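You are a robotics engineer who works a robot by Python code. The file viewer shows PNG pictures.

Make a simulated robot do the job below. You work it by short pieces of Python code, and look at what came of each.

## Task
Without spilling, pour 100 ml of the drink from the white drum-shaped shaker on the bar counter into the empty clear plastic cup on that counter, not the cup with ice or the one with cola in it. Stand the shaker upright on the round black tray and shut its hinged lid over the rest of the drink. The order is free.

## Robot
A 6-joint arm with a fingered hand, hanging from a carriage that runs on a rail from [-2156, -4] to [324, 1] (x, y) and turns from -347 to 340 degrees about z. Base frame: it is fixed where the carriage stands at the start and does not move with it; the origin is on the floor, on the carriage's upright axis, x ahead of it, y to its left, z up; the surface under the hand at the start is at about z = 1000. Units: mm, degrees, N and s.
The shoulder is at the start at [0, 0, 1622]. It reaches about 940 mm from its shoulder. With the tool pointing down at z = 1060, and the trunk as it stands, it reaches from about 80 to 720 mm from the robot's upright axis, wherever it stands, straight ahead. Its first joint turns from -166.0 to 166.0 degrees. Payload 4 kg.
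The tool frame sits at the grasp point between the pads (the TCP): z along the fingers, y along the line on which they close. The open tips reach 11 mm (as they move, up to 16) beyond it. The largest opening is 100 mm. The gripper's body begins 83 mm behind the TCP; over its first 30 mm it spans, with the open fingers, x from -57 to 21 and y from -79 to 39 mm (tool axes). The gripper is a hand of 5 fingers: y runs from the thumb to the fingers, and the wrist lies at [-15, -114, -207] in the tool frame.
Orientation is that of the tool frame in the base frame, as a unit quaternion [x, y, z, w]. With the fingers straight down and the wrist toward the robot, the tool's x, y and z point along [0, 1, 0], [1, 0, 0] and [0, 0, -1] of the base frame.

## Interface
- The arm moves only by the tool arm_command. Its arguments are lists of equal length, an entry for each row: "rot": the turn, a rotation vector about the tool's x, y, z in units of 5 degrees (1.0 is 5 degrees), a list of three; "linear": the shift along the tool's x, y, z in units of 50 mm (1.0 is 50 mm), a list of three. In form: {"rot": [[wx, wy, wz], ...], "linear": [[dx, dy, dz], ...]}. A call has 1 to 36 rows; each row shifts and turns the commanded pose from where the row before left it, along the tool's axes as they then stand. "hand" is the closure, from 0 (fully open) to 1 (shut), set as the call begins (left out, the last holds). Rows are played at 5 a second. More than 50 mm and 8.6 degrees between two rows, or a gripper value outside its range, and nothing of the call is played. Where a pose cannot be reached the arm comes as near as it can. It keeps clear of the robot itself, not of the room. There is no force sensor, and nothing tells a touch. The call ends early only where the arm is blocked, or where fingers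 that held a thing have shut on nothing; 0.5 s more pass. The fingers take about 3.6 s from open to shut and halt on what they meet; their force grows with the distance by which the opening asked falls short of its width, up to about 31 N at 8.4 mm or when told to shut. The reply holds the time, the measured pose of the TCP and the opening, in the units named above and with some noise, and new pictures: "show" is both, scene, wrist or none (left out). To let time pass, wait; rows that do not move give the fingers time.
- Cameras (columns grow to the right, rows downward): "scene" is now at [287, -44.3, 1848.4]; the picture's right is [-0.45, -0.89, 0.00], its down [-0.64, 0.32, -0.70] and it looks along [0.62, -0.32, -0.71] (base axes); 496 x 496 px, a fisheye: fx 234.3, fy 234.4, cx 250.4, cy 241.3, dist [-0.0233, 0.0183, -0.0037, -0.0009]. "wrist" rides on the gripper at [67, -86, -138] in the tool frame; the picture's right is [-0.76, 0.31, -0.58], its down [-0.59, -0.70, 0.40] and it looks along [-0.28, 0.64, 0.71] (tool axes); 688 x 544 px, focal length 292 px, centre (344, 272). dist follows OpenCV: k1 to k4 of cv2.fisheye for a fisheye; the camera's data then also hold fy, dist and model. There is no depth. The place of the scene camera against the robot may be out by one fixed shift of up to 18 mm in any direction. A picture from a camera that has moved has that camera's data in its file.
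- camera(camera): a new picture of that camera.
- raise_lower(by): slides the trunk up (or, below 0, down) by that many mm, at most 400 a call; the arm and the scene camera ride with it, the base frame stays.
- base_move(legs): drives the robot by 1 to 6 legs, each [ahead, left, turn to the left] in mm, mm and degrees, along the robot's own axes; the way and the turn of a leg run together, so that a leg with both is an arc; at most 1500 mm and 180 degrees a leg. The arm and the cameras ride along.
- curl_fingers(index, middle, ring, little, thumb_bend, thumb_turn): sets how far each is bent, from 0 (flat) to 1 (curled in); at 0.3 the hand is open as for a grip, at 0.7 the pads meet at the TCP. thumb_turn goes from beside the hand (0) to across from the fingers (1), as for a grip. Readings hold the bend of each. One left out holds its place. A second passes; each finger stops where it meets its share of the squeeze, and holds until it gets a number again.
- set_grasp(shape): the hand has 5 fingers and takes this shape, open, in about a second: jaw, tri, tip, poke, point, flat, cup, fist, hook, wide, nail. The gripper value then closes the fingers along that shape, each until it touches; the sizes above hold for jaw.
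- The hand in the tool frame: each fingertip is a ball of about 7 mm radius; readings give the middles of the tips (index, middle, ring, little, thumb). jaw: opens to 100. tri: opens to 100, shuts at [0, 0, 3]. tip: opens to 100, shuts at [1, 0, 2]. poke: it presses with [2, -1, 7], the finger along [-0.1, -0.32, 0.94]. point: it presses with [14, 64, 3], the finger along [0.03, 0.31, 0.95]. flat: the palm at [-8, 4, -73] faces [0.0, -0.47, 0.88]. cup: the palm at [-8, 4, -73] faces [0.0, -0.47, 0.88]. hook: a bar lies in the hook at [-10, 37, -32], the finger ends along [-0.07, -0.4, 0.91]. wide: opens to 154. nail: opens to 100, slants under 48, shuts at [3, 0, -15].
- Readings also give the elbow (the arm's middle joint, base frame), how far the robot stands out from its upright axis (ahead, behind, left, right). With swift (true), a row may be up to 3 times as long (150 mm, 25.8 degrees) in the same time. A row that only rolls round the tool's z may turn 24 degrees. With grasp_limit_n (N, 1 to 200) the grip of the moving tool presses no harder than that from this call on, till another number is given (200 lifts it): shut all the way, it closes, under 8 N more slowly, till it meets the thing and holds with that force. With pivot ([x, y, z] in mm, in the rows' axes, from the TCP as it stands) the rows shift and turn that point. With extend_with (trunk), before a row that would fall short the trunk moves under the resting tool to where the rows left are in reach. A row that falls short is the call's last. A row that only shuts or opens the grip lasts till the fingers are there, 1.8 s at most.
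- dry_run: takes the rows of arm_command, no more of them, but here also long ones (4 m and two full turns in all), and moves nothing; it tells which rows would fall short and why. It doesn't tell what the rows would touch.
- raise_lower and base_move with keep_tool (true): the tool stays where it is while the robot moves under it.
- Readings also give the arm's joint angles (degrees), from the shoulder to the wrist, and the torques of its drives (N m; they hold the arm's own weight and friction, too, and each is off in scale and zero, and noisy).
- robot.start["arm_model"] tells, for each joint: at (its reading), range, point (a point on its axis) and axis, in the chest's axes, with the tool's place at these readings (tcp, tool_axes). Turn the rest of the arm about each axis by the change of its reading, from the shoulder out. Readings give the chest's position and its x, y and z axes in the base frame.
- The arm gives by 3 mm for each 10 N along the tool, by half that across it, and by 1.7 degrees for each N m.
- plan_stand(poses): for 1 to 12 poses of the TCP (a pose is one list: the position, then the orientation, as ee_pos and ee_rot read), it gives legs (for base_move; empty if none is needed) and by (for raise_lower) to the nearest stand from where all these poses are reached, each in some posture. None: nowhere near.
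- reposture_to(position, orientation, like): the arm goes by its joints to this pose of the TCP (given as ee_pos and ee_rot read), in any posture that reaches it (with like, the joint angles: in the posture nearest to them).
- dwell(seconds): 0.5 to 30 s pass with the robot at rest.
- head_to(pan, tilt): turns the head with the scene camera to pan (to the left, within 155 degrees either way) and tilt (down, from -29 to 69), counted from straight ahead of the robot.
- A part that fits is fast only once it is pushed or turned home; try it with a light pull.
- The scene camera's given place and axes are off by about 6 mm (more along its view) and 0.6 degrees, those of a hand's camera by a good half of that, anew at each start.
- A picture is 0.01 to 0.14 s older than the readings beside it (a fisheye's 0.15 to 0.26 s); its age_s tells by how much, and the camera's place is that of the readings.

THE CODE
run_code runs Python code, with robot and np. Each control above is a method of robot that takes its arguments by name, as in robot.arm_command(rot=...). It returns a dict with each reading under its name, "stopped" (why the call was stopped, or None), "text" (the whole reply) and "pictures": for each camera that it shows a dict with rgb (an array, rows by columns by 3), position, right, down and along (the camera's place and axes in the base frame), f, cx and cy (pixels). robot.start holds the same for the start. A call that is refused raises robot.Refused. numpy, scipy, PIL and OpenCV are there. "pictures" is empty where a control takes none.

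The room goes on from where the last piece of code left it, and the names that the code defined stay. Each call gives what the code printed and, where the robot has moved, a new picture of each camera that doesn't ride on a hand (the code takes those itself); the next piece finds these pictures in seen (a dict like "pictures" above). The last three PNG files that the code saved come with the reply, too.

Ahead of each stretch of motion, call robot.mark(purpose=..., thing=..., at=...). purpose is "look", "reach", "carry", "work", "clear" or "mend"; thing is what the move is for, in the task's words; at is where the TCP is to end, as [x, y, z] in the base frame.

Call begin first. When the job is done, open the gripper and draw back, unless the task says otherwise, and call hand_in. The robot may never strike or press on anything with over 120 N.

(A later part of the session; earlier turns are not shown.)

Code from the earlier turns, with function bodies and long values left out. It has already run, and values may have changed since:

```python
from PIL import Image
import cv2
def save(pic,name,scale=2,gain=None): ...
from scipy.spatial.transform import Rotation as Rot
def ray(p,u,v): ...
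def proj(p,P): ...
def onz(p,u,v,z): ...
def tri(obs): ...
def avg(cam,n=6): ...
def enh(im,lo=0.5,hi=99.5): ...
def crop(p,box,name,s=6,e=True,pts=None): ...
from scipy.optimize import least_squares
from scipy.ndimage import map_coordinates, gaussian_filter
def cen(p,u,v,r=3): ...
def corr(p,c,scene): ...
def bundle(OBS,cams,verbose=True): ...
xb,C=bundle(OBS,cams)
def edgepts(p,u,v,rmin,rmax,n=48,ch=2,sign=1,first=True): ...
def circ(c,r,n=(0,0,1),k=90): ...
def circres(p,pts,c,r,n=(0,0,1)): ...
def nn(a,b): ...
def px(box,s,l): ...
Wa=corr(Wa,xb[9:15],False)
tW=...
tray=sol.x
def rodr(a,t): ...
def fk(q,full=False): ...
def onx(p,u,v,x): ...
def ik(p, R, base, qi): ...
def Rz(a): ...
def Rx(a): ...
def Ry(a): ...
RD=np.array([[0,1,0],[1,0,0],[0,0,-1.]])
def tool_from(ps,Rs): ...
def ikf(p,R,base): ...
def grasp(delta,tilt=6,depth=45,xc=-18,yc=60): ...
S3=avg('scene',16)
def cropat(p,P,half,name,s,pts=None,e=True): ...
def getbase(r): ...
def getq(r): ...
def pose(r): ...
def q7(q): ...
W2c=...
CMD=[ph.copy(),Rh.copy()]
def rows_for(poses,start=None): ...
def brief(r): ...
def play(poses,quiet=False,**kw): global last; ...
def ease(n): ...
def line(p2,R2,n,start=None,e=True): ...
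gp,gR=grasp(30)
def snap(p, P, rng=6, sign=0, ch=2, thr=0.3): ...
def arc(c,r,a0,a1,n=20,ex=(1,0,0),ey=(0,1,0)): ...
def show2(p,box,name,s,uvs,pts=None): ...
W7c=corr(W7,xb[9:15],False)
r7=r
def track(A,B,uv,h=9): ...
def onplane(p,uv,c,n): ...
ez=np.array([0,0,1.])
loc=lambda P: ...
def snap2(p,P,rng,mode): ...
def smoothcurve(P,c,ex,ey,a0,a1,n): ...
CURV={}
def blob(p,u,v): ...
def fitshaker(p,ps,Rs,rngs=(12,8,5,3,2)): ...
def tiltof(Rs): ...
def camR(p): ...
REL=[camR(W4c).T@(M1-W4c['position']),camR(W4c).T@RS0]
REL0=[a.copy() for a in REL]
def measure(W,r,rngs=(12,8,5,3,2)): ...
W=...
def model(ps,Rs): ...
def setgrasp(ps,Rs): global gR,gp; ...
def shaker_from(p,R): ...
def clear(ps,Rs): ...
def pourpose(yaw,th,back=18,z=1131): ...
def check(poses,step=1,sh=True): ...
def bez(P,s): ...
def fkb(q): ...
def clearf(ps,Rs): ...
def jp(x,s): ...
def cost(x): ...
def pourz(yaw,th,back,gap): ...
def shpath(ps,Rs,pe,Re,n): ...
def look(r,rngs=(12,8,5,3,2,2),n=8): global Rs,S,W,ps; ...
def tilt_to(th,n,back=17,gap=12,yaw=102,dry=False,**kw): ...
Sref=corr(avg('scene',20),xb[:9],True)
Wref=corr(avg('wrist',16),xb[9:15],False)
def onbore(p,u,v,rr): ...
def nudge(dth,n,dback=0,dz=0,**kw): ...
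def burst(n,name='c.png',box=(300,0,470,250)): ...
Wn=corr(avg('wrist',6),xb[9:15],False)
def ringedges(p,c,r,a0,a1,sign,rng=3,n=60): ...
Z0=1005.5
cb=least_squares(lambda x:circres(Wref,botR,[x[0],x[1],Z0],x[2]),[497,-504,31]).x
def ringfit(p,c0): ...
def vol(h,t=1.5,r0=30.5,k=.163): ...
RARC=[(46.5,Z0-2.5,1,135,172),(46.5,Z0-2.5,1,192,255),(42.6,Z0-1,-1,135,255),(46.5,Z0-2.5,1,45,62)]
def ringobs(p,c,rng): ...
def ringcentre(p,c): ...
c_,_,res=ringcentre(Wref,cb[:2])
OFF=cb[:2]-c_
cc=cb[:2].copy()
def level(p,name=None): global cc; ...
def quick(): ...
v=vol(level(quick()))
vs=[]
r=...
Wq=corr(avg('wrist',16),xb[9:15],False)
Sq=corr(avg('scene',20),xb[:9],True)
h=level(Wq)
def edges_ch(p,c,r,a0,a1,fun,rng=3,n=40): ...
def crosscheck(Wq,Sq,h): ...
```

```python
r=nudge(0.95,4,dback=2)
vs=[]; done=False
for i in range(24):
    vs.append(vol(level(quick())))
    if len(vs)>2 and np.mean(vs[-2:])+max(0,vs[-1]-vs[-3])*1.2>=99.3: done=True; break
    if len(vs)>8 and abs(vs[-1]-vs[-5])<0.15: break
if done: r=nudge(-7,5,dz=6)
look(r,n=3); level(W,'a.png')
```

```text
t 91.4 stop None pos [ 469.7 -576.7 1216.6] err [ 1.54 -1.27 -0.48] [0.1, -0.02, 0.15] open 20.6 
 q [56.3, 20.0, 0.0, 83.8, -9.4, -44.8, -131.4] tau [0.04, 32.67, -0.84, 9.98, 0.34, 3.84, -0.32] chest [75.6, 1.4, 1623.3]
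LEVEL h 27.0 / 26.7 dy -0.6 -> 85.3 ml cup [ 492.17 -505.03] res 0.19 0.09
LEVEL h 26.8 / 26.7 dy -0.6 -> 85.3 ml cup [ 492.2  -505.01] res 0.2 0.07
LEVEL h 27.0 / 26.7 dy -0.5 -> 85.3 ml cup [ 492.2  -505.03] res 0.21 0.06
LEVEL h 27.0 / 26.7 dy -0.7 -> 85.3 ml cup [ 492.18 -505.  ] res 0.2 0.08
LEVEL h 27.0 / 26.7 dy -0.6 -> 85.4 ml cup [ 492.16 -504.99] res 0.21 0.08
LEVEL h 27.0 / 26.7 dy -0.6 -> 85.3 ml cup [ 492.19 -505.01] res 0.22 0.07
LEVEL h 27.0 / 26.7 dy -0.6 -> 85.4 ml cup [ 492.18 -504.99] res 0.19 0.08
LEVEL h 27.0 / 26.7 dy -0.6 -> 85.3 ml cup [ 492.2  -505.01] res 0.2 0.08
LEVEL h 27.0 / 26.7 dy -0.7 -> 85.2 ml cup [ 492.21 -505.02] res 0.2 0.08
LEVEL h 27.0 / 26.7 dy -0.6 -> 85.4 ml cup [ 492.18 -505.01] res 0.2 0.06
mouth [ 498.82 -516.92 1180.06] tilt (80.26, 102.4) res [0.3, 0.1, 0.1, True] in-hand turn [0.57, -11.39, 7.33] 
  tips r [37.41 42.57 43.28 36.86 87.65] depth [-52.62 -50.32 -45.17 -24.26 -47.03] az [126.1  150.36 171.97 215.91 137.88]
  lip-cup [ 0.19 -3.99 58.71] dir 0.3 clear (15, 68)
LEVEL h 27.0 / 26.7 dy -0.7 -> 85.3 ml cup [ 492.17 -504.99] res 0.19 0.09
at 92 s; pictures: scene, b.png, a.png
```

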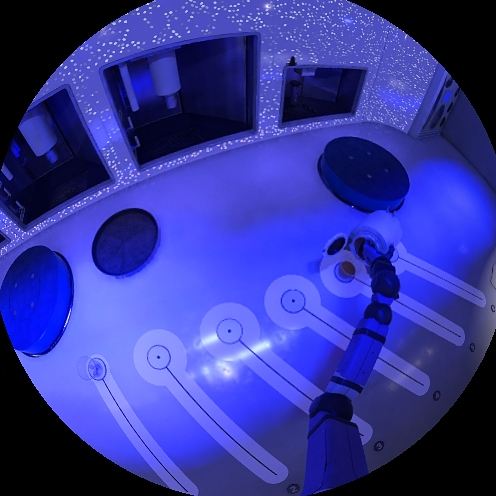

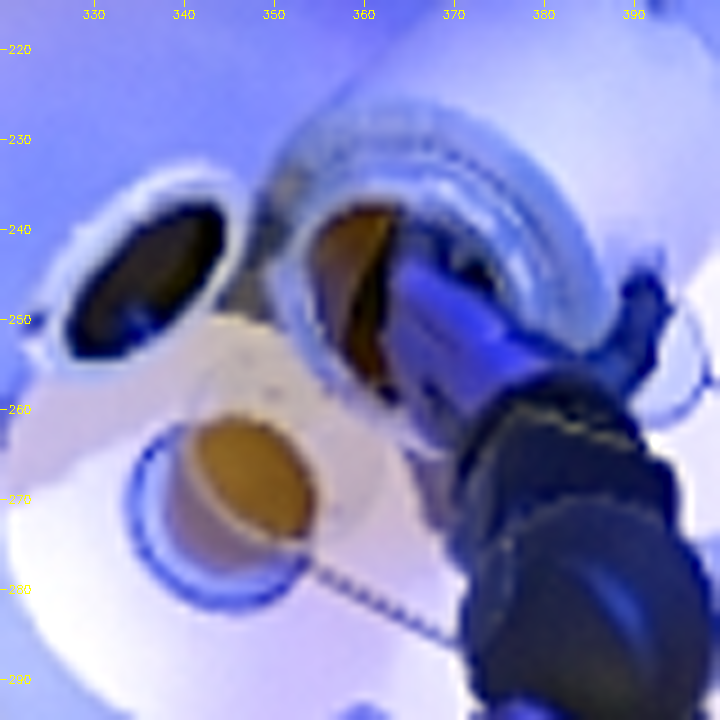

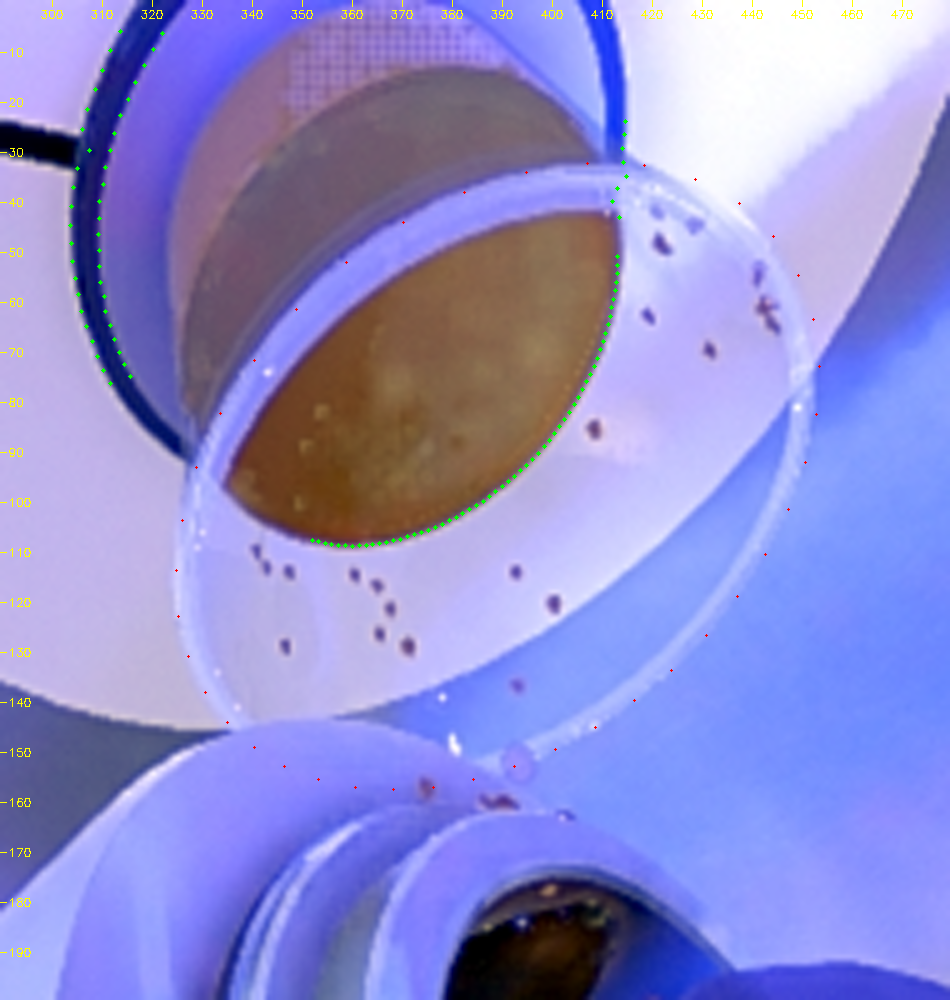

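```python
vs=[85.8]; ts=[92.]; done=False; extra=0
for i in range(16):
    rate=(vs[-1]-vs[-2])/(ts[-1]-ts[-2]) if len(vs)>1 else 9
    if rate<0.8 and extra<2.0 and (i==1 or not nudged): r=nudge(0.5,3,quiet=True); extra+=.5; nudged=True
    else: r=robot.dwell(seconds=1.0); last=r; nudged=False
    vs.append(vol(level(quick()))); ts.append(r['time_s']); rate=(vs[-1]-vs[-2])/(ts[-1]-ts[-2]); print('  t',ts[-1],'rate',round(rate,2),'extra',extra)
    if vs[-1]+max(rate,0)*1.2>=99.0: done=True; break
if done: r=nudge(-7,5,dz=6)
look(r,n=3); level(W,'a.png')
```

```text
LEVEL h 27.0 / 26.8 dy -0.5 -> 85.5 ml cup [ 492.26 -505.07] res 0.19 0.08
  t 93.4 rate -0.22 extra 0
LEVEL h 27.0 / 26.8 dy -0.4 -> 85.8 ml cup [ 493.17 -504.68] res 0.19 0.16
  t 94.3 rate 0.39 extra 0.5
LEVEL h 28.5 / 28.4 dy -0.5 -> 91.7 ml cup [ 493.22 -504.65] res 0.2 0.12
  t 96.2 rate 3.1 extra 0.5
LEVEL h 29.0 / 28.9 dy -0.6 -> 93.6 ml cup [ 493.2  -504.63] res 0.19 0.14
  t 98.2 rate 0.95 extra 0.5
LEVEL h 29.2 / 29.0 dy -0.6 -> 94.3 ml cup [ 493.18 -504.59] res 0.18 0.11
  t 100.2 rate 0.33 extra 0.5
LEVEL h 29.2 / 29.1 dy -0.6 -> 94.5 ml cup [ 493.06 -505.45] res 0.19 0.09
  t 101.1 rate 0.21 extra 1.0
LEVEL h 30.0 / 29.6 dy -0.7 -> 96.7 ml cup [ 492.9  -505.26] res 0.11 0.17
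  t 103.0 rate 1.16 extra 1.0
LEVEL h 30.0 / 30.0 dy -0.6 -> 97.9 ml cup [ 492.9  -505.28] res 0.19 0.1
  t 105.0 rate 0.62 extra 1.0
LEVEL h 30.8 / 30.6 dy -0.7 -> 100.4 ml cup [ 493.48 -503.55] res 0.21 0.12
  t 106.7 rate 1.45 extra 1.5
t 109.0 stop None pos [ 469.7 -581.9 1216.6] err [-0.08  0.88 -0.53] [-0.14, 0.1, 0.12] open 20.6 
 q [57.8, 23.1, 0.0, 82.2, -14.1, -50.7, -126.6] tau [-0.17, 33.27, -0.81, 9.87, 0.37, 3.73, -0.37] chest [75.6, 1.4, 1623.3]
mouth [ 500.62 -520.55 1186.23] tilt (74.27, 102.4) res [0.25, 0.1, 0.12, True] in-hand turn [0.85, -12.11, 7.26] 
  tips r [38.12 43.43 42.4  34.35 88.24] depth [-51.32 -47.82 -43.1  -22.38 -44.63] az [121.42 146.27 168.88 214.55 136.39]
  lip-cup [ 1.01 -3.13 65.92] dir 0.3 clear (16, 60)
LEVEL h 31.5 / 31.4 dy -0.3 -> 103.7 ml cup [ 494.18 -505.39] res 0.25 0.12
at 110 s; pictures: scene, b.png, a.png
```

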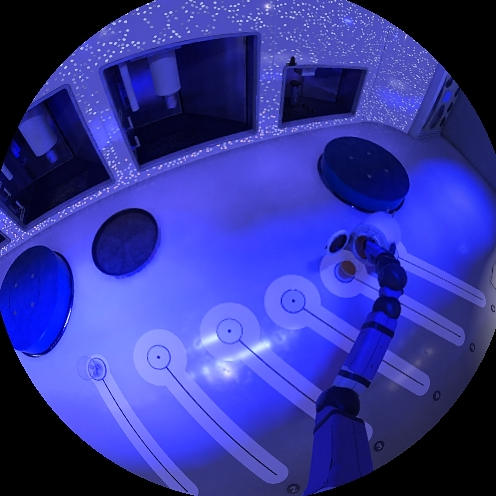

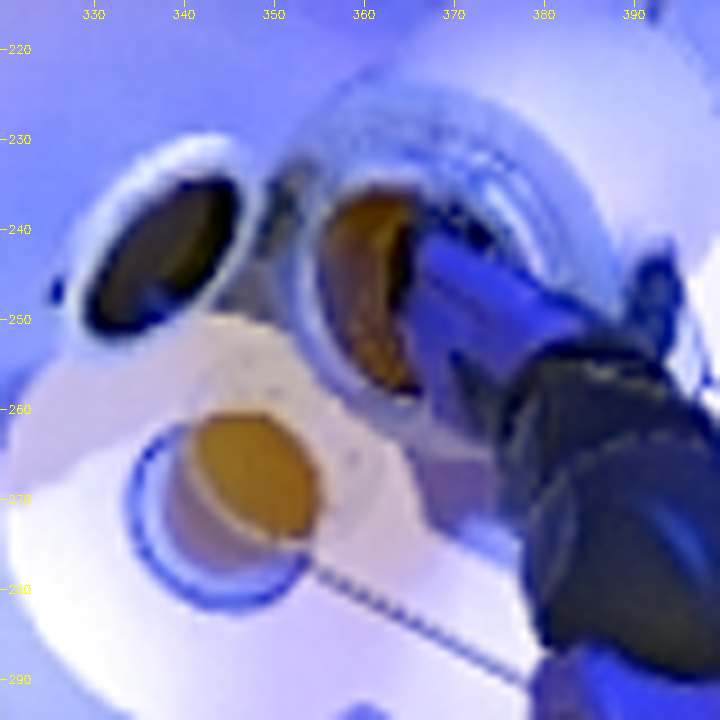

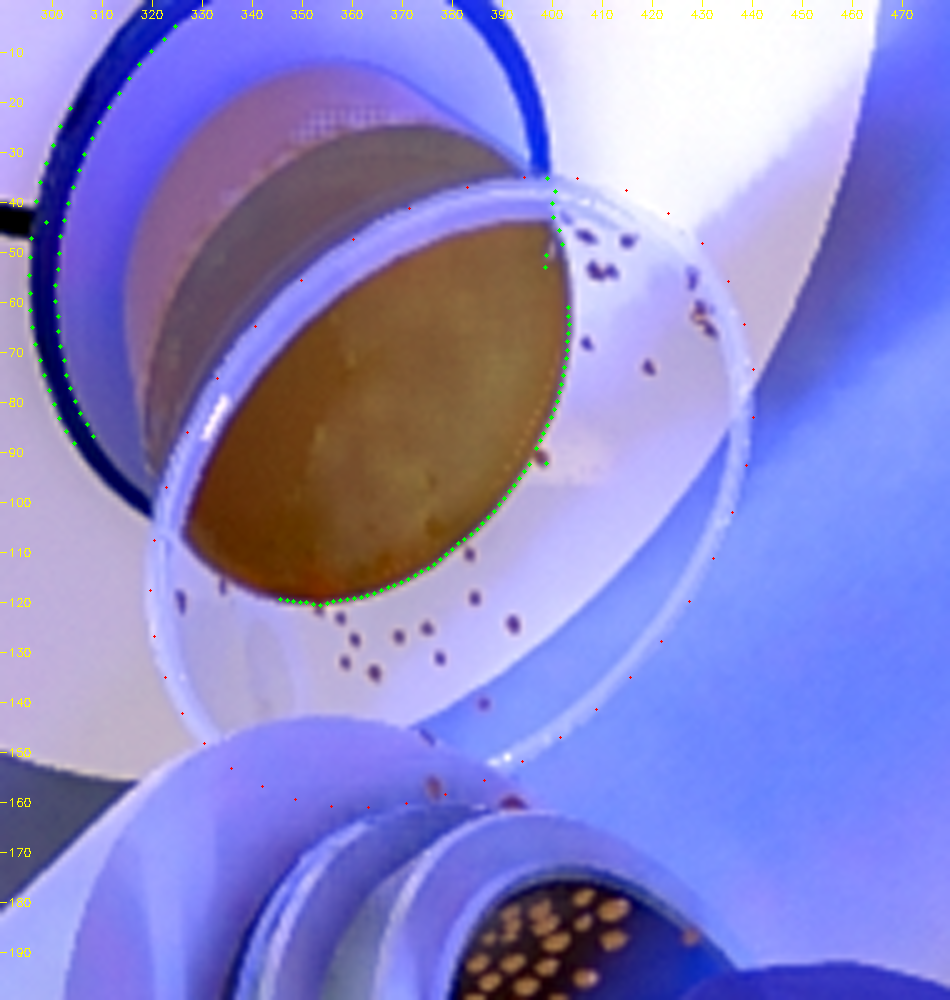

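```python
Wq=corr(avg('wrist',10),xb[9:15],False); Sq=corr(avg('scene',12),xb[:9],True); crosscheck(Wq,Sq,level(Wq))
np.set_printoptions(precision=1,suppress=True,linewidth=200)
ps,Rs=measure(Wq,last,(3,2,2)); setgrasp(ps,Rs); G1=(gp.copy(),gR.copy())
sv=[a.copy() for a in REL]; REL[:]=[a.copy() for a in REL0]; p7,R7=measure(W7c,r7,(25,18,12,8,5,3,2,2)); REL[:]=sv
t7,T7=pose(r7); R7=R7@Rz(4); G0=(R7.T@(t7-p7),R7.T@T7); print(G0[0],G1[0])
def shf(p,R,G): Rs=R@G[1].T; return p-Rs@G[0],Rs
CUP=np.array([495,-505,1078.]); ZC=1003.
base=getbase(last); Bp=np.array([base[0],base[1],base[3]]); Rb=Rz(base[2])
qa,_=ik(*CMD,base,getq(last))
pe,Re=np.array([778,284,1232.]),Rz(75)@Ry(3)
qe,e=ik(pe+Re@G0[0],Re@G0[1],base,np.array([-15,40,60,-35,-55,0.])); print(qa,qe,e)
def jp(x,s): return bez([qa]+[qa+(qe-qa)*(i+1)/4+x[6*i:6*i+6] for i in range(3)]+[qe],s)
def cost(x):
    res=list(x*np.tile([.08,.08,.06,.03,.03,.03],3))
    for s in np.r_[np.linspace(0.02,.4,16),np.linspace(.45,.95,8)]:
        q=jp(x,s); T=fkb(q)
        for G in(G0,G1):
            a,b=shf(*T,G); c,h=clearf(a,b); res+=[max(0,min(38,15+250*s)-c)/2,max(0,48-h)/3]
        g=-b[2]; a,b0=shf(*T,G0)
        res+=[max(0,abs(q[3])-72),max(0,25-q[2]),max(0,-82-q[4])/1.5,g[1]*8,max(0,np.degrees(np.arcsin(g[0]))-(74.5-40*s)),(np.degrees(np.arcsin(-b0[2,0]))-(3+86*(1-s)**1.5))/10]
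    return np.array(res)
sol=least_squares(cost,np.zeros(18),max_nfev=40); print(sol.x,sol.cost)
path=[fkb(jp(sol.x,s)) for s in ease(36)]
check(path,2)
rot,lin=rows_for(path); print(np.linalg.norm(rot,axis=1).max()*5,np.linalg.norm(lin,axis=1).max()*50)
print(robot.dry_run(rot=rot,linear=lin)['text'])
```

```text
LEVEL h 31.5 / 31.4 dy -0.2 -> 103.6 ml cup [ 494.19 -505.41] res 0.18 0.12
surface h,r,dy [31.78 35.6  -0.25] 0.06051725372576253
bottom t [1.16] r0 30.415885400647955 V 105.5684990045174
scene h [32.99] 109.97116780304486
mouth [ 500.6 -520.5 1186.2] tilt (74.26, 102.4) res [0.29, 0.11, 0.1, True] in-hand turn [0.85, -12.12, 7.26] 
  tips r [38.1 43.5 42.4 34.4 88.3] depth [-51.3 -47.8 -43.1 -22.4 -44.6] az [121.5 146.3 168.9 214.5 136.4]
mouth [ 712.5  -90.5 1191.3] tilt (3.11, 52.5) res [0.1, 0.1, 0.09, True] in-hand turn [-0.04, 2.9, 1.63] 
  tips r [38.5 44.6 44.3 33.3 89.1] depth [-46.6 -50.9 -44.8 -21.9 -53.7] az [117.3 144.  168.  215.  138.1]
[-41.7  46.5 -47. ] [-44.7  43.3 -43.7]
[  57.8   23.4   81.7  -14.1  -50.5 -126.4] [-11.1  37.8  64.2 -36.4 -57.2  10.6] 1.9444586856327004e-13
[ -4.9  21.3  -1.4  -9.5 -40.8  -5.7  -0.6   7.5 -11.6  12.1 -37.8  25.9  -0.    9.3  -0.6  19.  -12.5  35. ] 6.0729782419048
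0 [  58.   24.   82.  -14.  -51. -126.] e0.0 dq1 [ 503. -519. 1187.] (74.01, 102.5) dir 0 (15, 61)
2 [  56.   25.   81.  -15.  -54. -124.] e0.0 dq2 [ 520. -509. 1195.] (72.04, 103.6) dir 0 (20, 64)
4 [  53.   28.   80.  -17.  -59. -120.] e0.0 dq3 [ 548. -489. 1208.] (68.25, 104.8) dir 0 (28, 68)
6 [  50.   31.   79.  -18.  -65. -113.] e0.0 dq4 [ 582. -460. 1221.] (62.85, 105.1) dir 1 (39, 71)
8 [  45.   34.   77.  -20.  -71. -104.] e0.0 dq5 [ 617. -421. 1233.] (56.17, 103.5) dir 2 (48, 71)
10 [ 40.  37.  75. -20. -76. -92.] e0.0 dq6 [ 652. -377. 1240.] (48.64, 99.7) dir 3 (61, 68)
12 [ 35.  39.  73. -20. -80. -79.] e0.0 dq7 [ 685. -328. 1244.] (40.77, 93.7) dir 4 (94, 63)
14 [ 30.  40.  71. -19. -82. -64.] e0.0 dq8 [ 718. -278. 1244.] (32.94, 86.2) dir 5 (142, 58)
16 [ 25.  41.  69. -19. -82. -48.] e0.0 dq8 [ 749. -225. 1243.] (25.32, 78.5) dir 7 (200, 56)
18 [ 19.  41.  67. -18. -80. -34.] e0.0 dq7 [ 778. -169. 1243.] (17.87, 72.4) dir 9 (262, 58)
20 [ 14.  41.  67. -18. -77. -20.] e0.0 dq6 [ 804. -110. 1246.] (10.6, 70.0) dir 12 (328, 66)
22 [  9.  41.  66. -19. -73.  -9.] e0.0 dq5 [ 823.  -45. 1251.] (3.87, 80.0) dir 25 (405, 78)
24 [  4.  41.  66. -22. -69.  -1.] e0.0 dq4 [ 833.   25. 1256.] (2.61, -147.8) dir 157 (483, 85)
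26 [ -0.  40.  65. -25. -65.   5.] e0.0 dq3 [ 832.   95. 1259.] (6.93, -126.3) dir 176 (556, 83)
28 [ -4.  39.  65. -28. -62.   8.] e0.0 dq2 [ 821.  160. 1258.] (9.82, -118.7) dir 178 (618, 78)
30 [ -7.  39.  65. -32. -60.  10.] e0.0 dq2 [ 803.  215. 1252.] (11.32, -112.5) dir 179 (666, 70)
32 [-10.  38.  65. -35. -58.  11.] e0.0 dq1 [ 785.  254. 1245.] (11.88, -107.4) dir 179 (698, 62)
34 [-11.  38.  64. -36. -57.  11.] e0.0 dq1 [ 773.  275. 1240.] (12.0, -104.4) dir 179 (715, 57)
35 [-11.  38.  64. -36. -57.  11.] e0.0 dq0 [ 772.  277. 1239.] (12.0, -103.9) dir 179 (717, 56)
5.951055687758787 37.54619449697668
every row is in reach
fingertips at the last pose, as now bent (base frame): [[738.0, 276.0, 1184.0], [742.0, 258.0, 1183.0], [757.0, 247.0, 1188.0], [785.0, 250.0, 1209.0], [701.0, 239.0, 1181.0]]
at 110 s; pictures: scene, a.png
```

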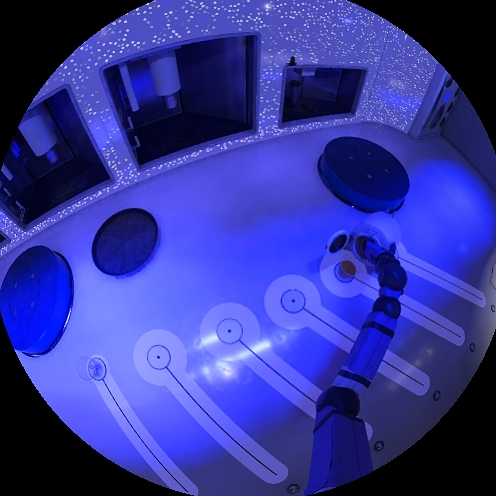

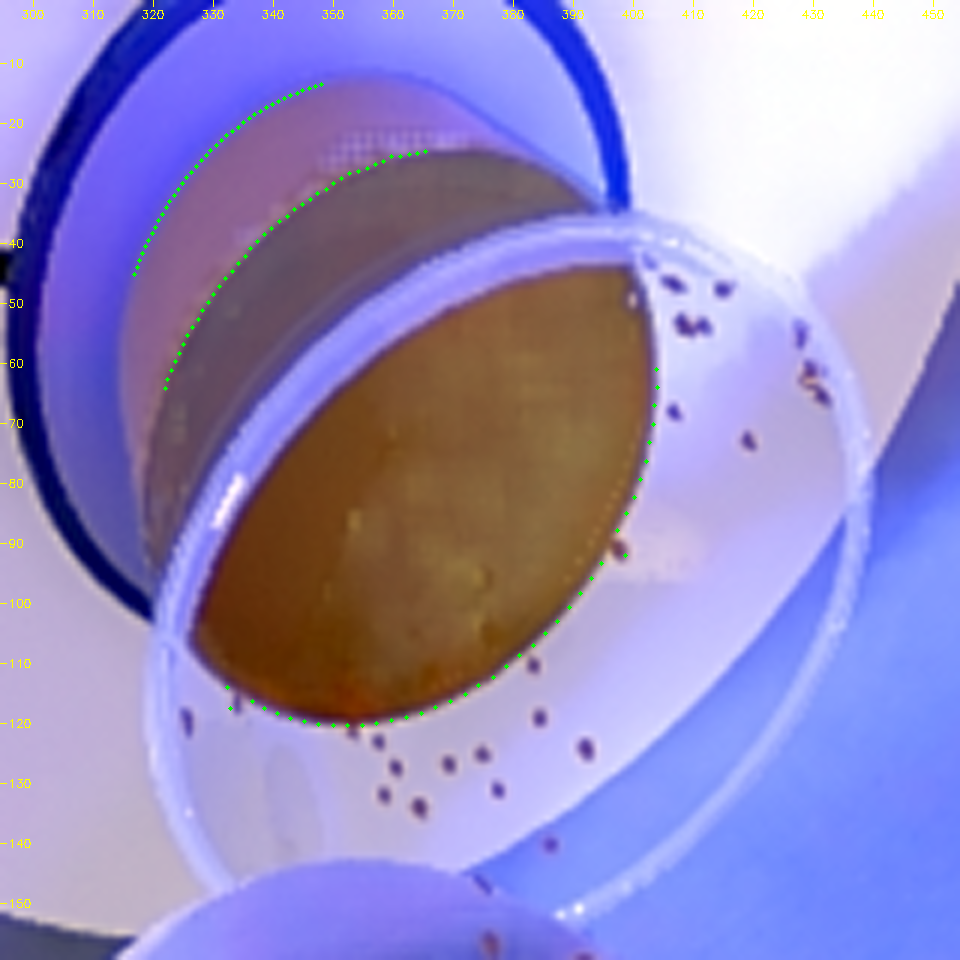

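```python
pe,Re=np.array([778,284,1235.]),Rz(75)@Ry(7)
qe,e=ik(pe+Re@G0[0],Re@G0[1],base,qe)
path=[fkb(jp(sol.x,s)) for s in ease(36)]
print([min(clear(*shf(*T,G0))[0],clear(*shf(*T,G1))[0]) for T in path[:14]],min(min(clear(*shf(*T,G0))[1],clear(*shf(*T,G1))[1]) for T in path))
robot.mark(purpose='carry',thing='shaker to the round black tray',at=[967,256,1130])
r=play(path); print(r['bend'])
W=corr(avg('wrist',6),xb[9:15],False)
# start the fit from a half-way guess
Rg=Rot.from_matrix(np.array([G0[1],G1[1]])).mean().as_matrix(); a,b=shf(*pose(r),((G0[0]+G1[0])/2,Rg))
REL[:]=[camR(W).T@(a-W['position']),camR(W).T@b]
ps,Rs=measure(W,r,(30,25,18,12,8,5,3,2,2)); W10=W
crop(W,(0,0,688,544),'a.png',2,pts=np.r_[model(ps,Rs),circ(tray[:3],tray[3])])
```

```text
[15, 17, 20, 24, 28, 33, 38, 43, 48, 52, 60, 75, 94, 112] 51
t 118.0 stop None pos [ 721.   250.2 1193.2] err [ 0.1 -0.3 -0.2] [-0.18, -0.05, -0.17] open 22.1 
 q [-12.7, 38.8, 0.0, 65.0, -33.0, -62.5, 7.7] tau [-0.45, 39.72, -0.68, 8.55, 0.53, 2.95, -0.3] chest [75.5, 0.8, 1623.3]
[0.53, 0.62, 0.6, 0.4, 0.55, 1.0]
mouth [ 777.1  279.6 1234.4] tilt (2.72, 85.8) res [0.1, 0.11, 0.09, True] in-hand turn [-0.12, -1.78, 3.03] 
  tips r [39.4 44.6 42.1 32.9 90. ] depth [-45.7 -46.4 -41.3 -22.8 -48.1] az [116.5 143.2 164.4 205.4 136.4]
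at 118 s; pictures: scene, a.png
```

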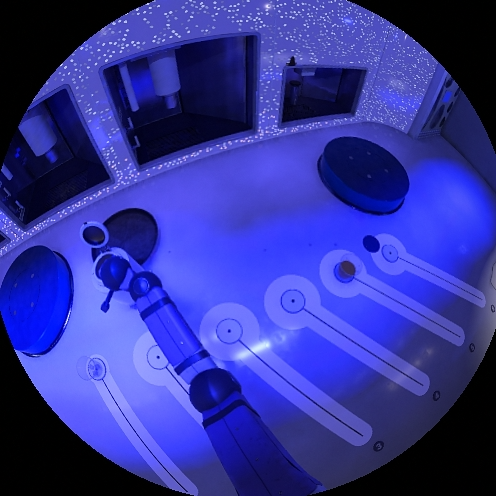

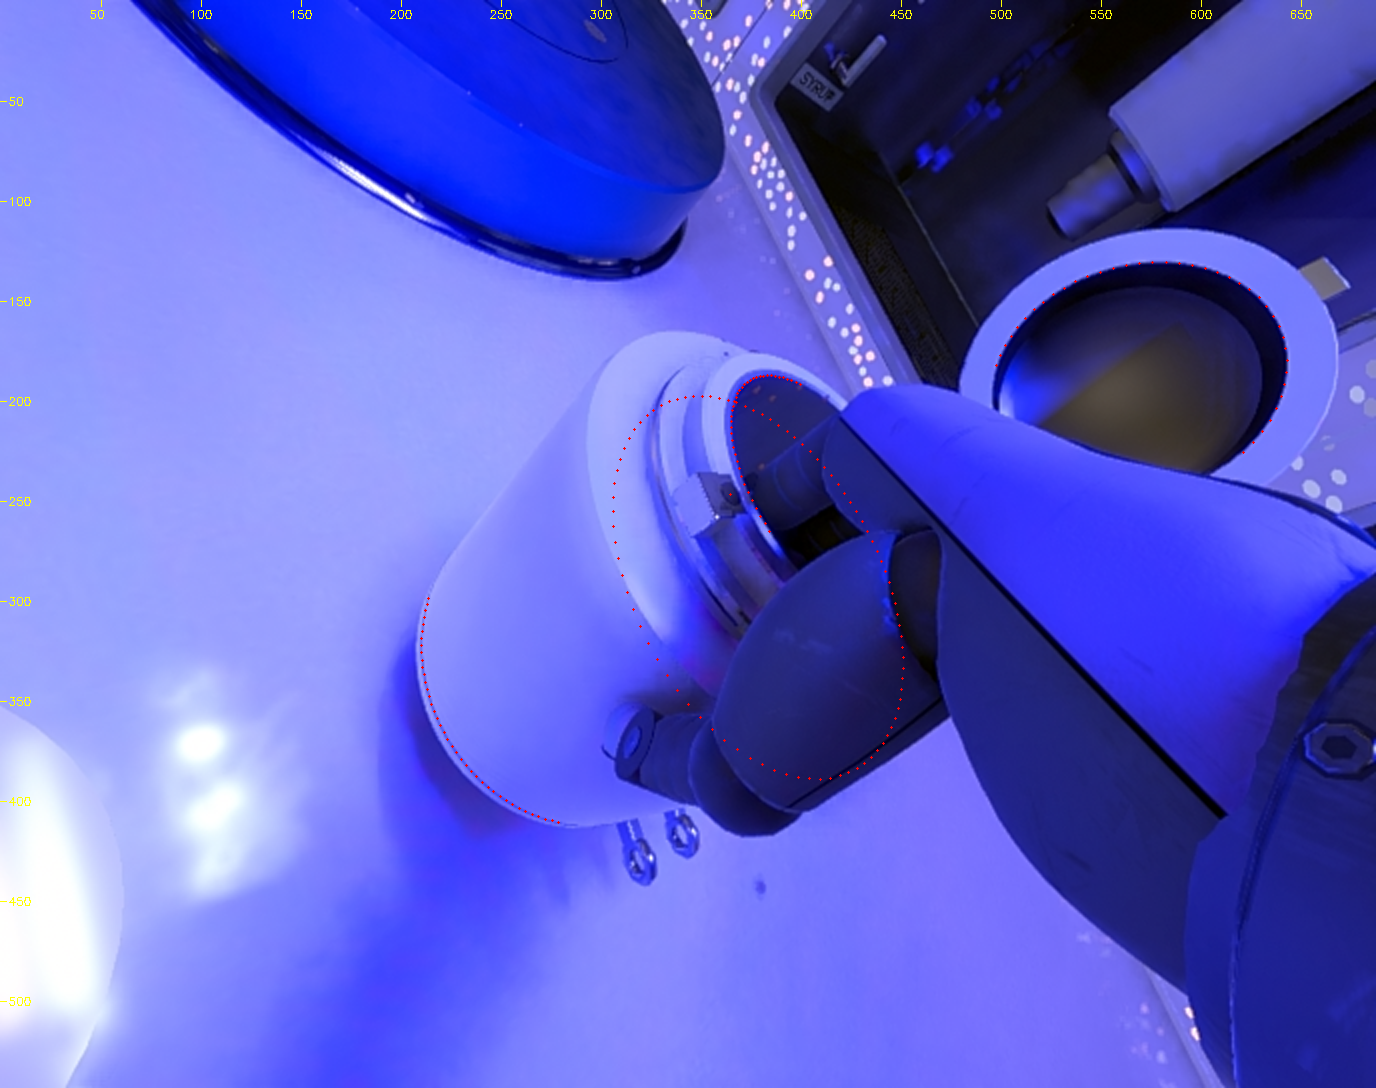

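```python
S10=corr(avg('scene',14),xb[:9],True)
box=(180,200,420,330)
A=np.concatenate([S3['rgb'][box[1]:box[3],box[0]:box[2]],S10['rgb'][box[1]:box[3],box[0]:box[2]]],0)
Image.fromarray(cv2.resize(enh(A),None,fx=5,fy=5,interpolation=cv2.INTER_CUBIC)).save('b.png')
r=robot.base_move(legs=[[240,0,0]]); last=r; print(r['text'])
W=corr(avg('wrist',8),xb[9:15],False); ps,Rs=measure(W,r); W11=W
crop(W,(0,0,688,544),'a.png',2,pts=np.r_[model(ps,Rs),circ(tray[:3],tray[3])])
```

```text
time_s: 120.4
ee_pos: [958.9, 250.6, 1194.3]
ee_rot: [0.43, 0.902, 0.012, 0.029]
opening: 22.2
shape: jaw
bend: [0.53, 0.62, 0.6, 0.39, 0.55, 1.0]
fingertips: [[6.1, 26.4, 5.0], [-10.9, 15.9, 5.0], [-27.5, 20.3, -0.4], [-42.1, 46.0, -17.4], [0.4, -28.1, 3.3]]
joint angles: [-12.7, 38.9, 0.0, 64.9, -32.9, -62.4, 7.7]
joint torques: [-0.23, 39.17, -0.83, 8.81, 0.57, 2.89, -0.27]
elbow: [570.9, 57.3, 1357.8]
trunk travel left (down, up): [-575.0, 25.0]
robot x, y, heading: [311.5, 2.2, -0.1]
stands out: [717.0, 94.0, 292.0, 99.0]
chest position: [312.5, 1.6, 1621.4]
chest axes: [[1.0, -0.0001, -0.0007], [0.0001, 1.0, -0.0003], [0.0007, 0.0003, 1.0]]
head pan, tilt: [-24.9, 59.9]
mouth [1013.8  282.2 1235. ] tilt (2.97, 82.2) res [0.16, 0.1, 0.09, True] in-hand turn [-0.0, -1.3, 4.01] 
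  tips r [38.4 44.7 43.8 34.8 89.4] depth [-45.5 -46.2 -40.4 -21.2 -48.3] az [118.8 145.2 167.4 207.4 138.3]
at 121 s; pictures: scene, b.png, a.png
```

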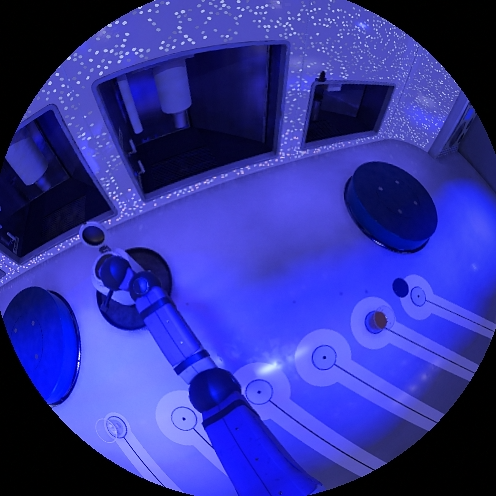

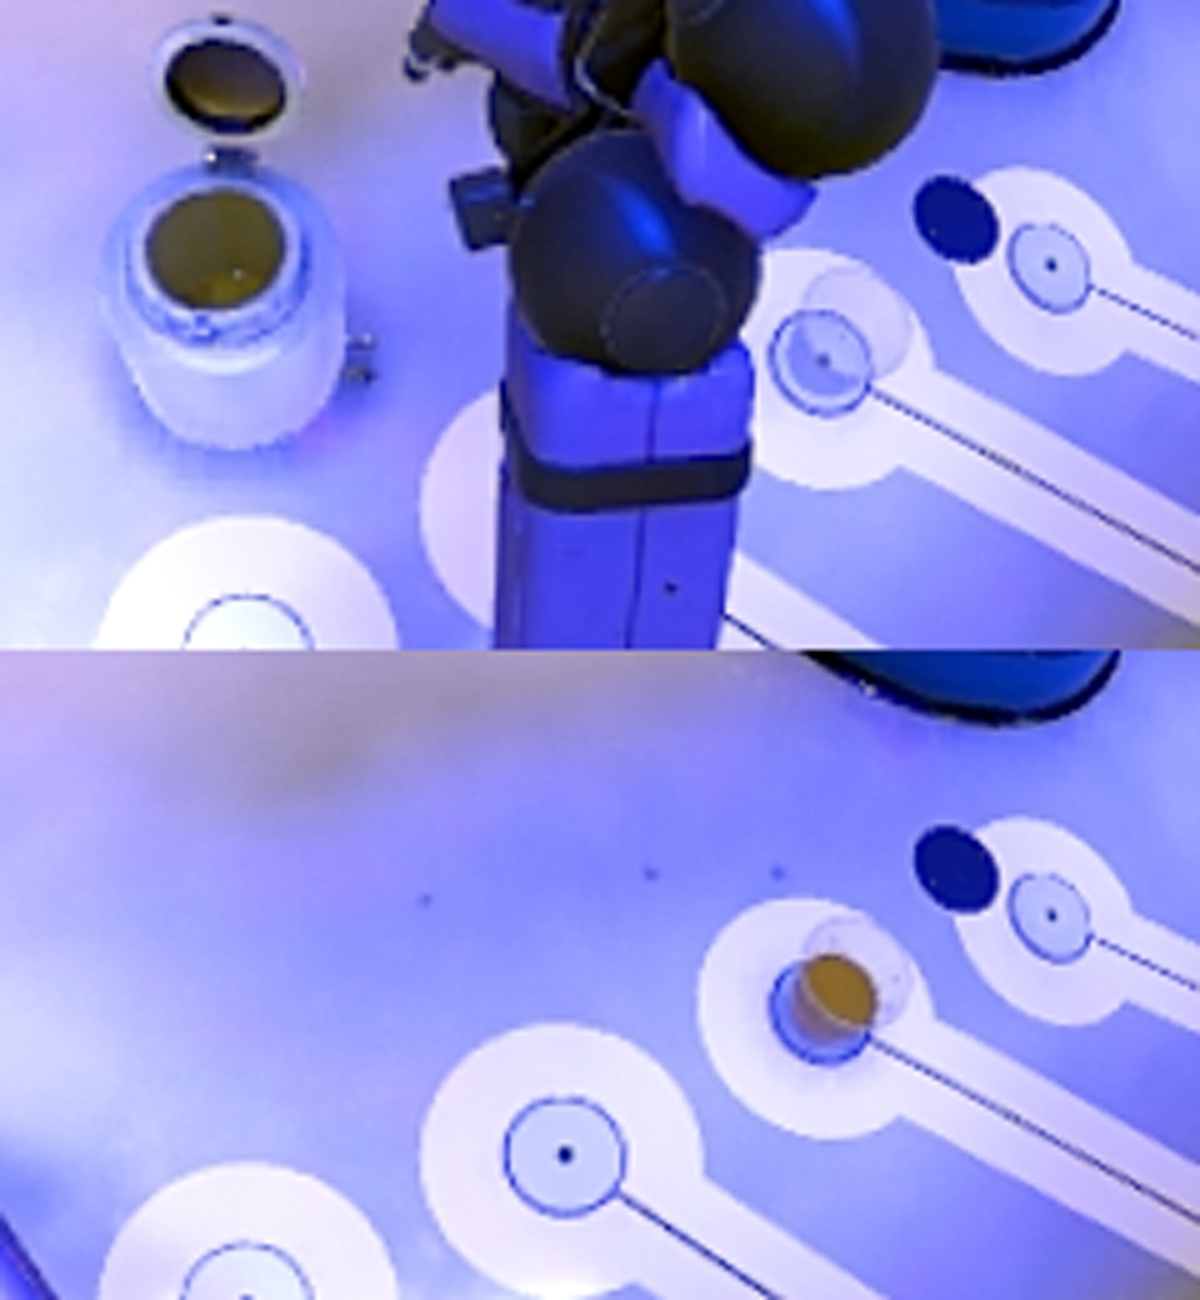

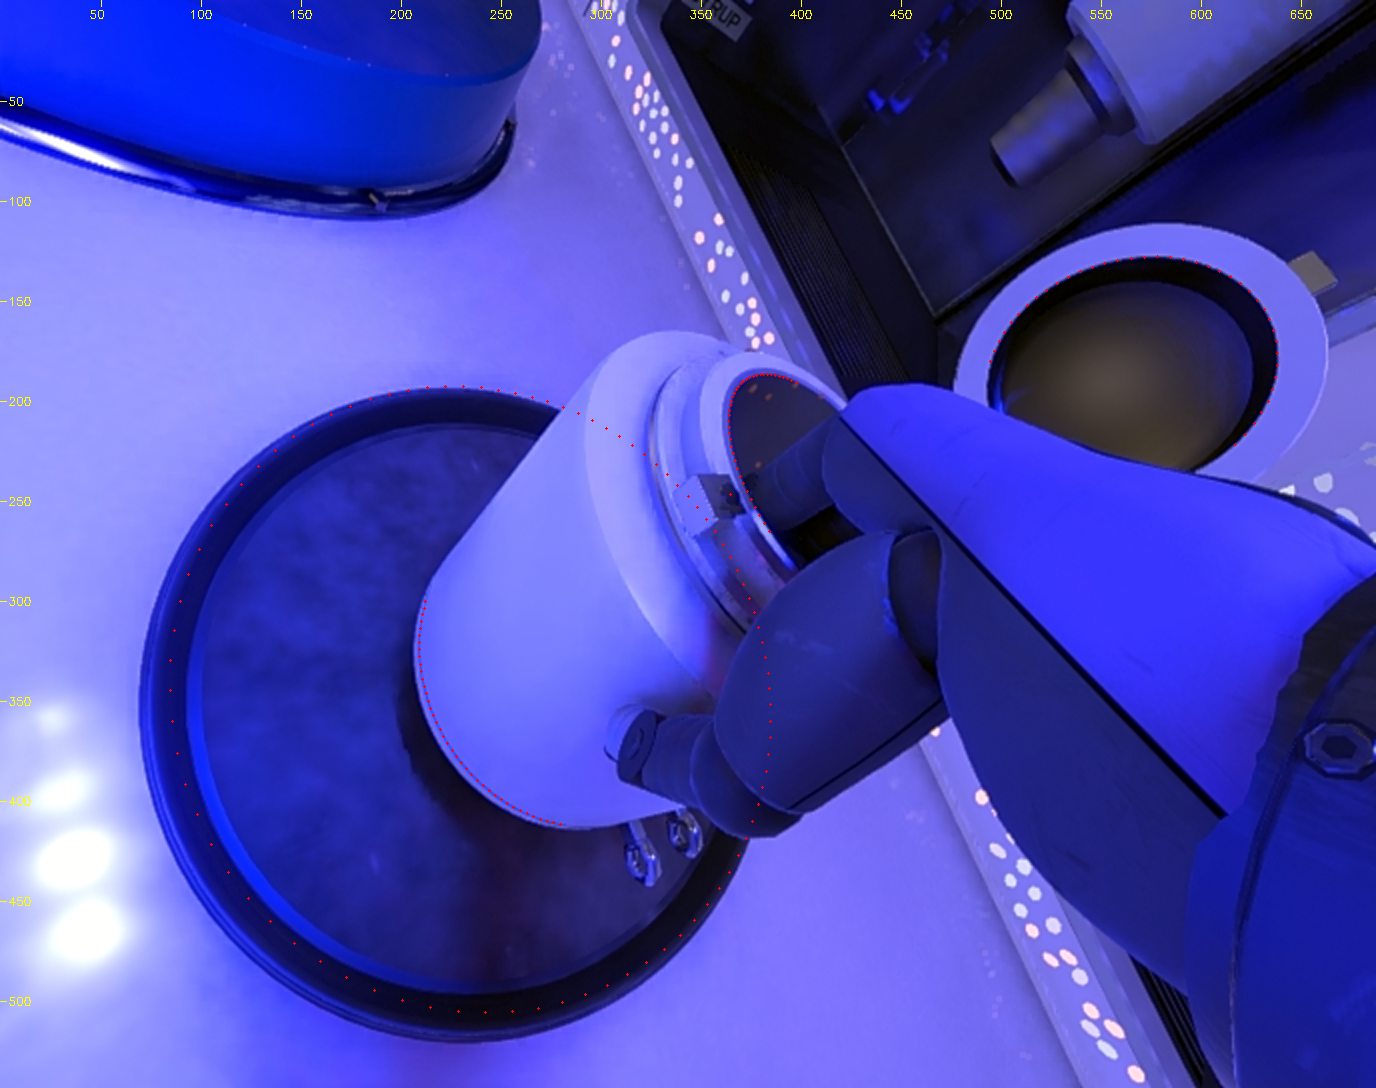

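```python
CMD[0]=CMD[0]+[237.5,0.5,0]
tO=px((0,0),2,[(139,710),(155,590),(220,480),(330,410),(450,387),(540,403),(160,830),(230,945),(340,1018),(470,1042),(600,1012),(700,930),(740,860)])
tO2=px((0,0),2,[(62,20),(75,75),(300,5),(400,62),(480,130),(530,195),(544,240)])
s=least_squares(lambda x:np.r_[circres(W11,tO,x[:3],x[3]),circres(W2c,tO2,x[:3],x[3]),circres(Wa,tW[:8],x[:3],x[3])],tray); print('tray rim',s.x,np.abs(s.fun).mean()); tray2=s.x
tF=px((0,0),2,[(202,700),(220,590),(280,490),(380,437),(460,430),(222,810),(280,905),(370,965),(460,981)])
s=least_squares(lambda x:circres(W11,tF,[*tray2[:2],x[0]],x[1]),[1006,160]); print('floor',s.x,np.abs(s.fun).mean())
setgrasp(ps,Rs); yaw=np.degrees(np.arctan2(Rs[1,0],Rs[0,0])); print(yaw)
tgt=np.r_[tray2[:2]-[6,2],1178.]
path=line(*tool_from(tgt,Rz(yaw)),9); check(path,4)
r=play(path); W=corr(avg('wrist',4),xb[9:15],False); ps,Rs=measure(W,r)
```

```text
tray rim [1022.8  285.1 1029.2  174.4] 0.9787044323259535
floor [1013.7  156.4] 1.494588551907601
73.07394810197268
0 [-12.  39.  65. -34. -62.   8.] e0.0 dq1 [1014.  282. 1233.] (2.87, 82.2) dir 9 (794, 61)
4 [-12.  38.  60. -30. -56.   4.] e0.0 dq2 [1016.  283. 1202.] (1.24, 82.2) dir 9 (800, 32)
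8 [-12.  38.  55. -28. -51.   2.] e0.0 dq0 [1017.  283. 1178.] (0.0, 59.5) dir -24 (804, 9)
t 123.0 stop None pos [ 961.8  253.7 1134.1] err [ 0.1 -0.5 -0.4] [-0.35, 0.06, -0.33] open 21.6 
 q [-12.6, 37.9, 0.0, 55.2, -27.4, -51.0, 1.4] tau [-0.31, 38.56, -0.85, 9.07, 0.31, 2.9, -0.23] chest [312.6, 1.6, 1621.4]
mouth [1013.2  282.5 1177.3] tilt (1.15, -21.2) res [0.17, 0.25, 0.18, True] in-hand turn [0.94, -1.48, 6.68] 
  tips r [32.9 41.5 40.4 34.8 85.7] depth [-46.7 -47.2 -42.9 -19.5 -49.4] az [116.3 145.8 168.9 215.8 137.1]
at 123 s; pictures: scene
```

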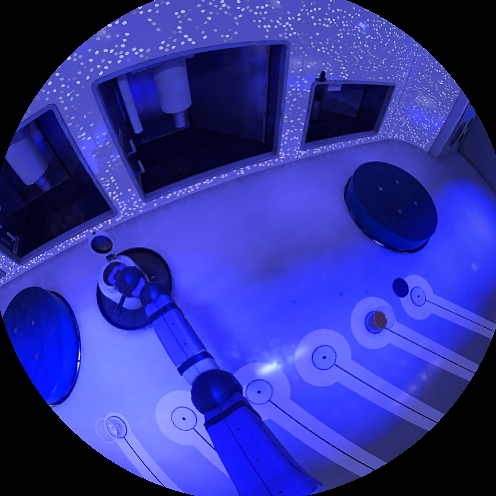

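```python
for i in range(4):
    r=play(line(CMD[0]-[0,0,3.5 if i==0 else 2.5],CMD[1],2))
    if r['joint torques'][5]<1.9: break
W=corr(avg('wrist',6),xb[9:15],False); ps,Rs=measure(W,r)
crop(W,(150,80,688,480),'a.png',2,pts=model(ps,Rs))
```

```text
t 123.9 stop None pos [ 962.4  253.6 1131.7] err [ 0.7 -0.6  0.7] [-0.3, 0.16, -0.17] open 21.4 
 q [-12.6, 37.8, 0.0, 54.7, -27.2, -50.6, 1.1] tau [0.11, 38.57, -0.72, 9.13, 0.24, 3.06, -0.29] chest [312.6, 1.6, 1621.4]
t 124.8 stop None pos [ 962.5  253.2 1130.4] err [ 0.8 -1.   1.9] [-0.51, -0.0, -0.08] open 21.4 
 q [-12.7, 37.9, 0.0, 54.5, -26.9, -50.5, 0.8] tau [-0.46, 34.86, -0.48, 7.18, -0.03, 2.37, -0.23] chest [312.9, 1.6, 1621.4]
t 125.6 stop None pos [ 962.2  254.2 1129.9] err [0.5 0.  3.9] [-0.05, -0.36, 0.18] open 25.1 
 q [-12.5, 37.8, 0.0, 54.3, -27.2, -49.8, 0.8] tau [0.84, 31.95, -0.81, 5.16, 0.5, 1.87, -0.25] chest [312.8, 1.8, 1621.5]
mouth [1016.   280.4 1175.3] tilt (0.94, -3.1) res [0.2, 0.19, 0.15, True] in-hand turn [0.99, -0.75, 2.28] 
  tips r [38.1 42.  41.5 32.7 86.4] depth [-48.1 -49.8 -43.9 -25.1 -51.8] az [119.5 145.7 167.  209.1 137.8]
at 126 s; pictures: scene, a.png
```

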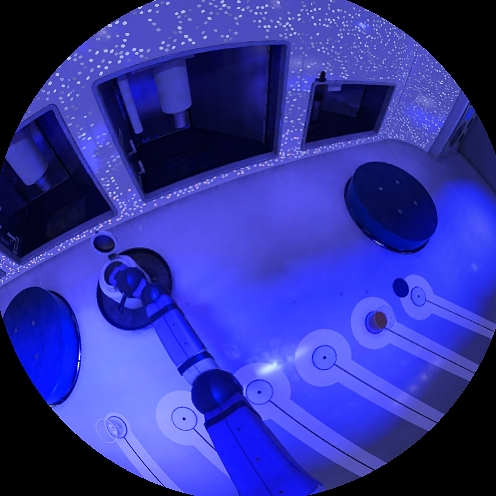

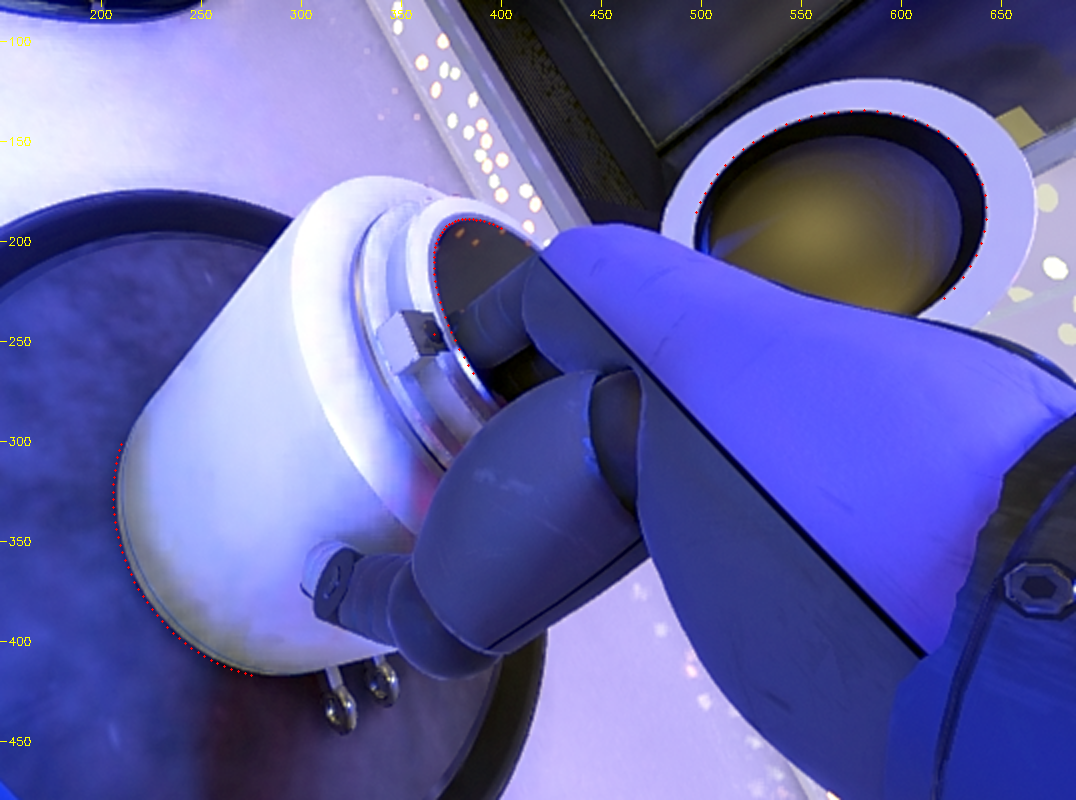

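```python
robot.mark(purpose='clear',thing='shaker on the round black tray',at=(CMD[0]+[0,0,75]).round().tolist())
r=play([tuple(CMD)],hand=0.0); print(r['fingertips'])
W=corr(avg('wrist',6),xb[9:15],False); CB=CURV.pop('b'); CURV['b']=CURV['m']; ps,Rs=measure(W,r)
r=play(line(CMD[0]+[0,0,75],CMD[1],5))
W12=corr(avg('wrist',8),xb[9:15],False)
crop(W12,(150,80,688,480),'a.png',2,pts=model(ps,Rs))
MT=ps.copy(); hz=np.degrees(np.arctan2(Rs[1,0],Rs[0,0]))-76.7; print(MT,hz)
hd=Rz(hz)[:,0]; FT=np.array([-11,57,4.])
def fpose(h,z,tilt,psi):
    R=Rz(psi)@Ry(-tilt)@RD; return MT+hd*h+ez*z-R@FT,R
for a in[(0,140,15,15),(70,150,20,10),(133,140,22,8),(133,95,22,8),(65,101,15,5),(0,75,8,3),(-23,25,3,3)]:
    print(a,ikf(*fpose(*a),getbase(last)))
```

```text
t 128.1 stop None pos [ 963.5  254.2 1125.3] err [ 1.8  0.  -0.7] [-0.45, -0.16, -0.23] open 98.9 
 q [-12.6, 37.8, 0.0, 53.7, -26.5, -49.5, 0.2] tau [-0.07, 29.57, -0.66, 4.93, 0.24, 1.2, -0.27] chest [313.0, 1.8, 1621.4]
[[6.0, 56.9, 0.5], [-10.3, 57.7, 3.2], [-27.4, 56.9, -0.5], [-43.2, 54.9, -21.2], [-0.2, -57.6, 2.9]]
mouth [1019.4  281.  1173.4] tilt (0.19, -92.9) res [0.09, 0.12, 0.09, True] in-hand turn [0.09, -1.72, 1.86] 
  tips r [ 20.5   4.7  13.8  29.7 118.5] depth [-44.  -46.4 -42.5 -21.8 -55.5] az [ 68.3  93.6 221.8 223.2 141.1]
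t 129.6 stop None pos [ 961.9  254.2 1201.2] err [0.2 0.  0.2] [-0.45, -0.16, -0.23] open 99.0 
 q [-11.5, 39.2, 0.0, 64.8, -37.0, -60.1, 11.8] tau [0.3, 30.87, -0.63, 4.92, 0.34, 1.18, -0.26] chest [313.0, 1.8, 1621.4]
[1019.4  281.  1173.4] -5.659260308858663
(0, 140, 15, 15) (array([-27.5,  35.5,  85.3,  26.2, -67.4, -16.7]), np.float64(3.828018609719118e-13))
(70, 150, 20, 10) (array([-25.5,  42.9,  69.4,  22.5, -54.2, -10. ]), np.float64(3.5876202516590044e-13))
(133, 140, 22, 8) (array([-22.7,  53.1,  46.4,  16.6, -40.1,  -3.1]), np.float64(4.263747315550993e-12))
(133, 95, 22, 8) (array([-22.5,  53.2,  38.3,  14.8, -32.4,  -0.4]), np.float64(3.482573891758601e-13))
(65, 101, 15, 5) (array([-28. ,  45. ,  60.4,  29.9, -51.8,  -9.7]), np.float64(1.6672244126697255e-13))
(0, 75, 8, 3) (array([-33.2,  41. ,  68.7,  46.6, -60.7, -20.3]), np.float64(2.4879635990139337e-11))
(-23, 25, 3, 3) (array([-33.6,  38.8,  66.4,  44.6, -62.2, -16.7]), np.float64(1.1571907813407929e-12))
at 130 s; pictures: scene, a.png
```

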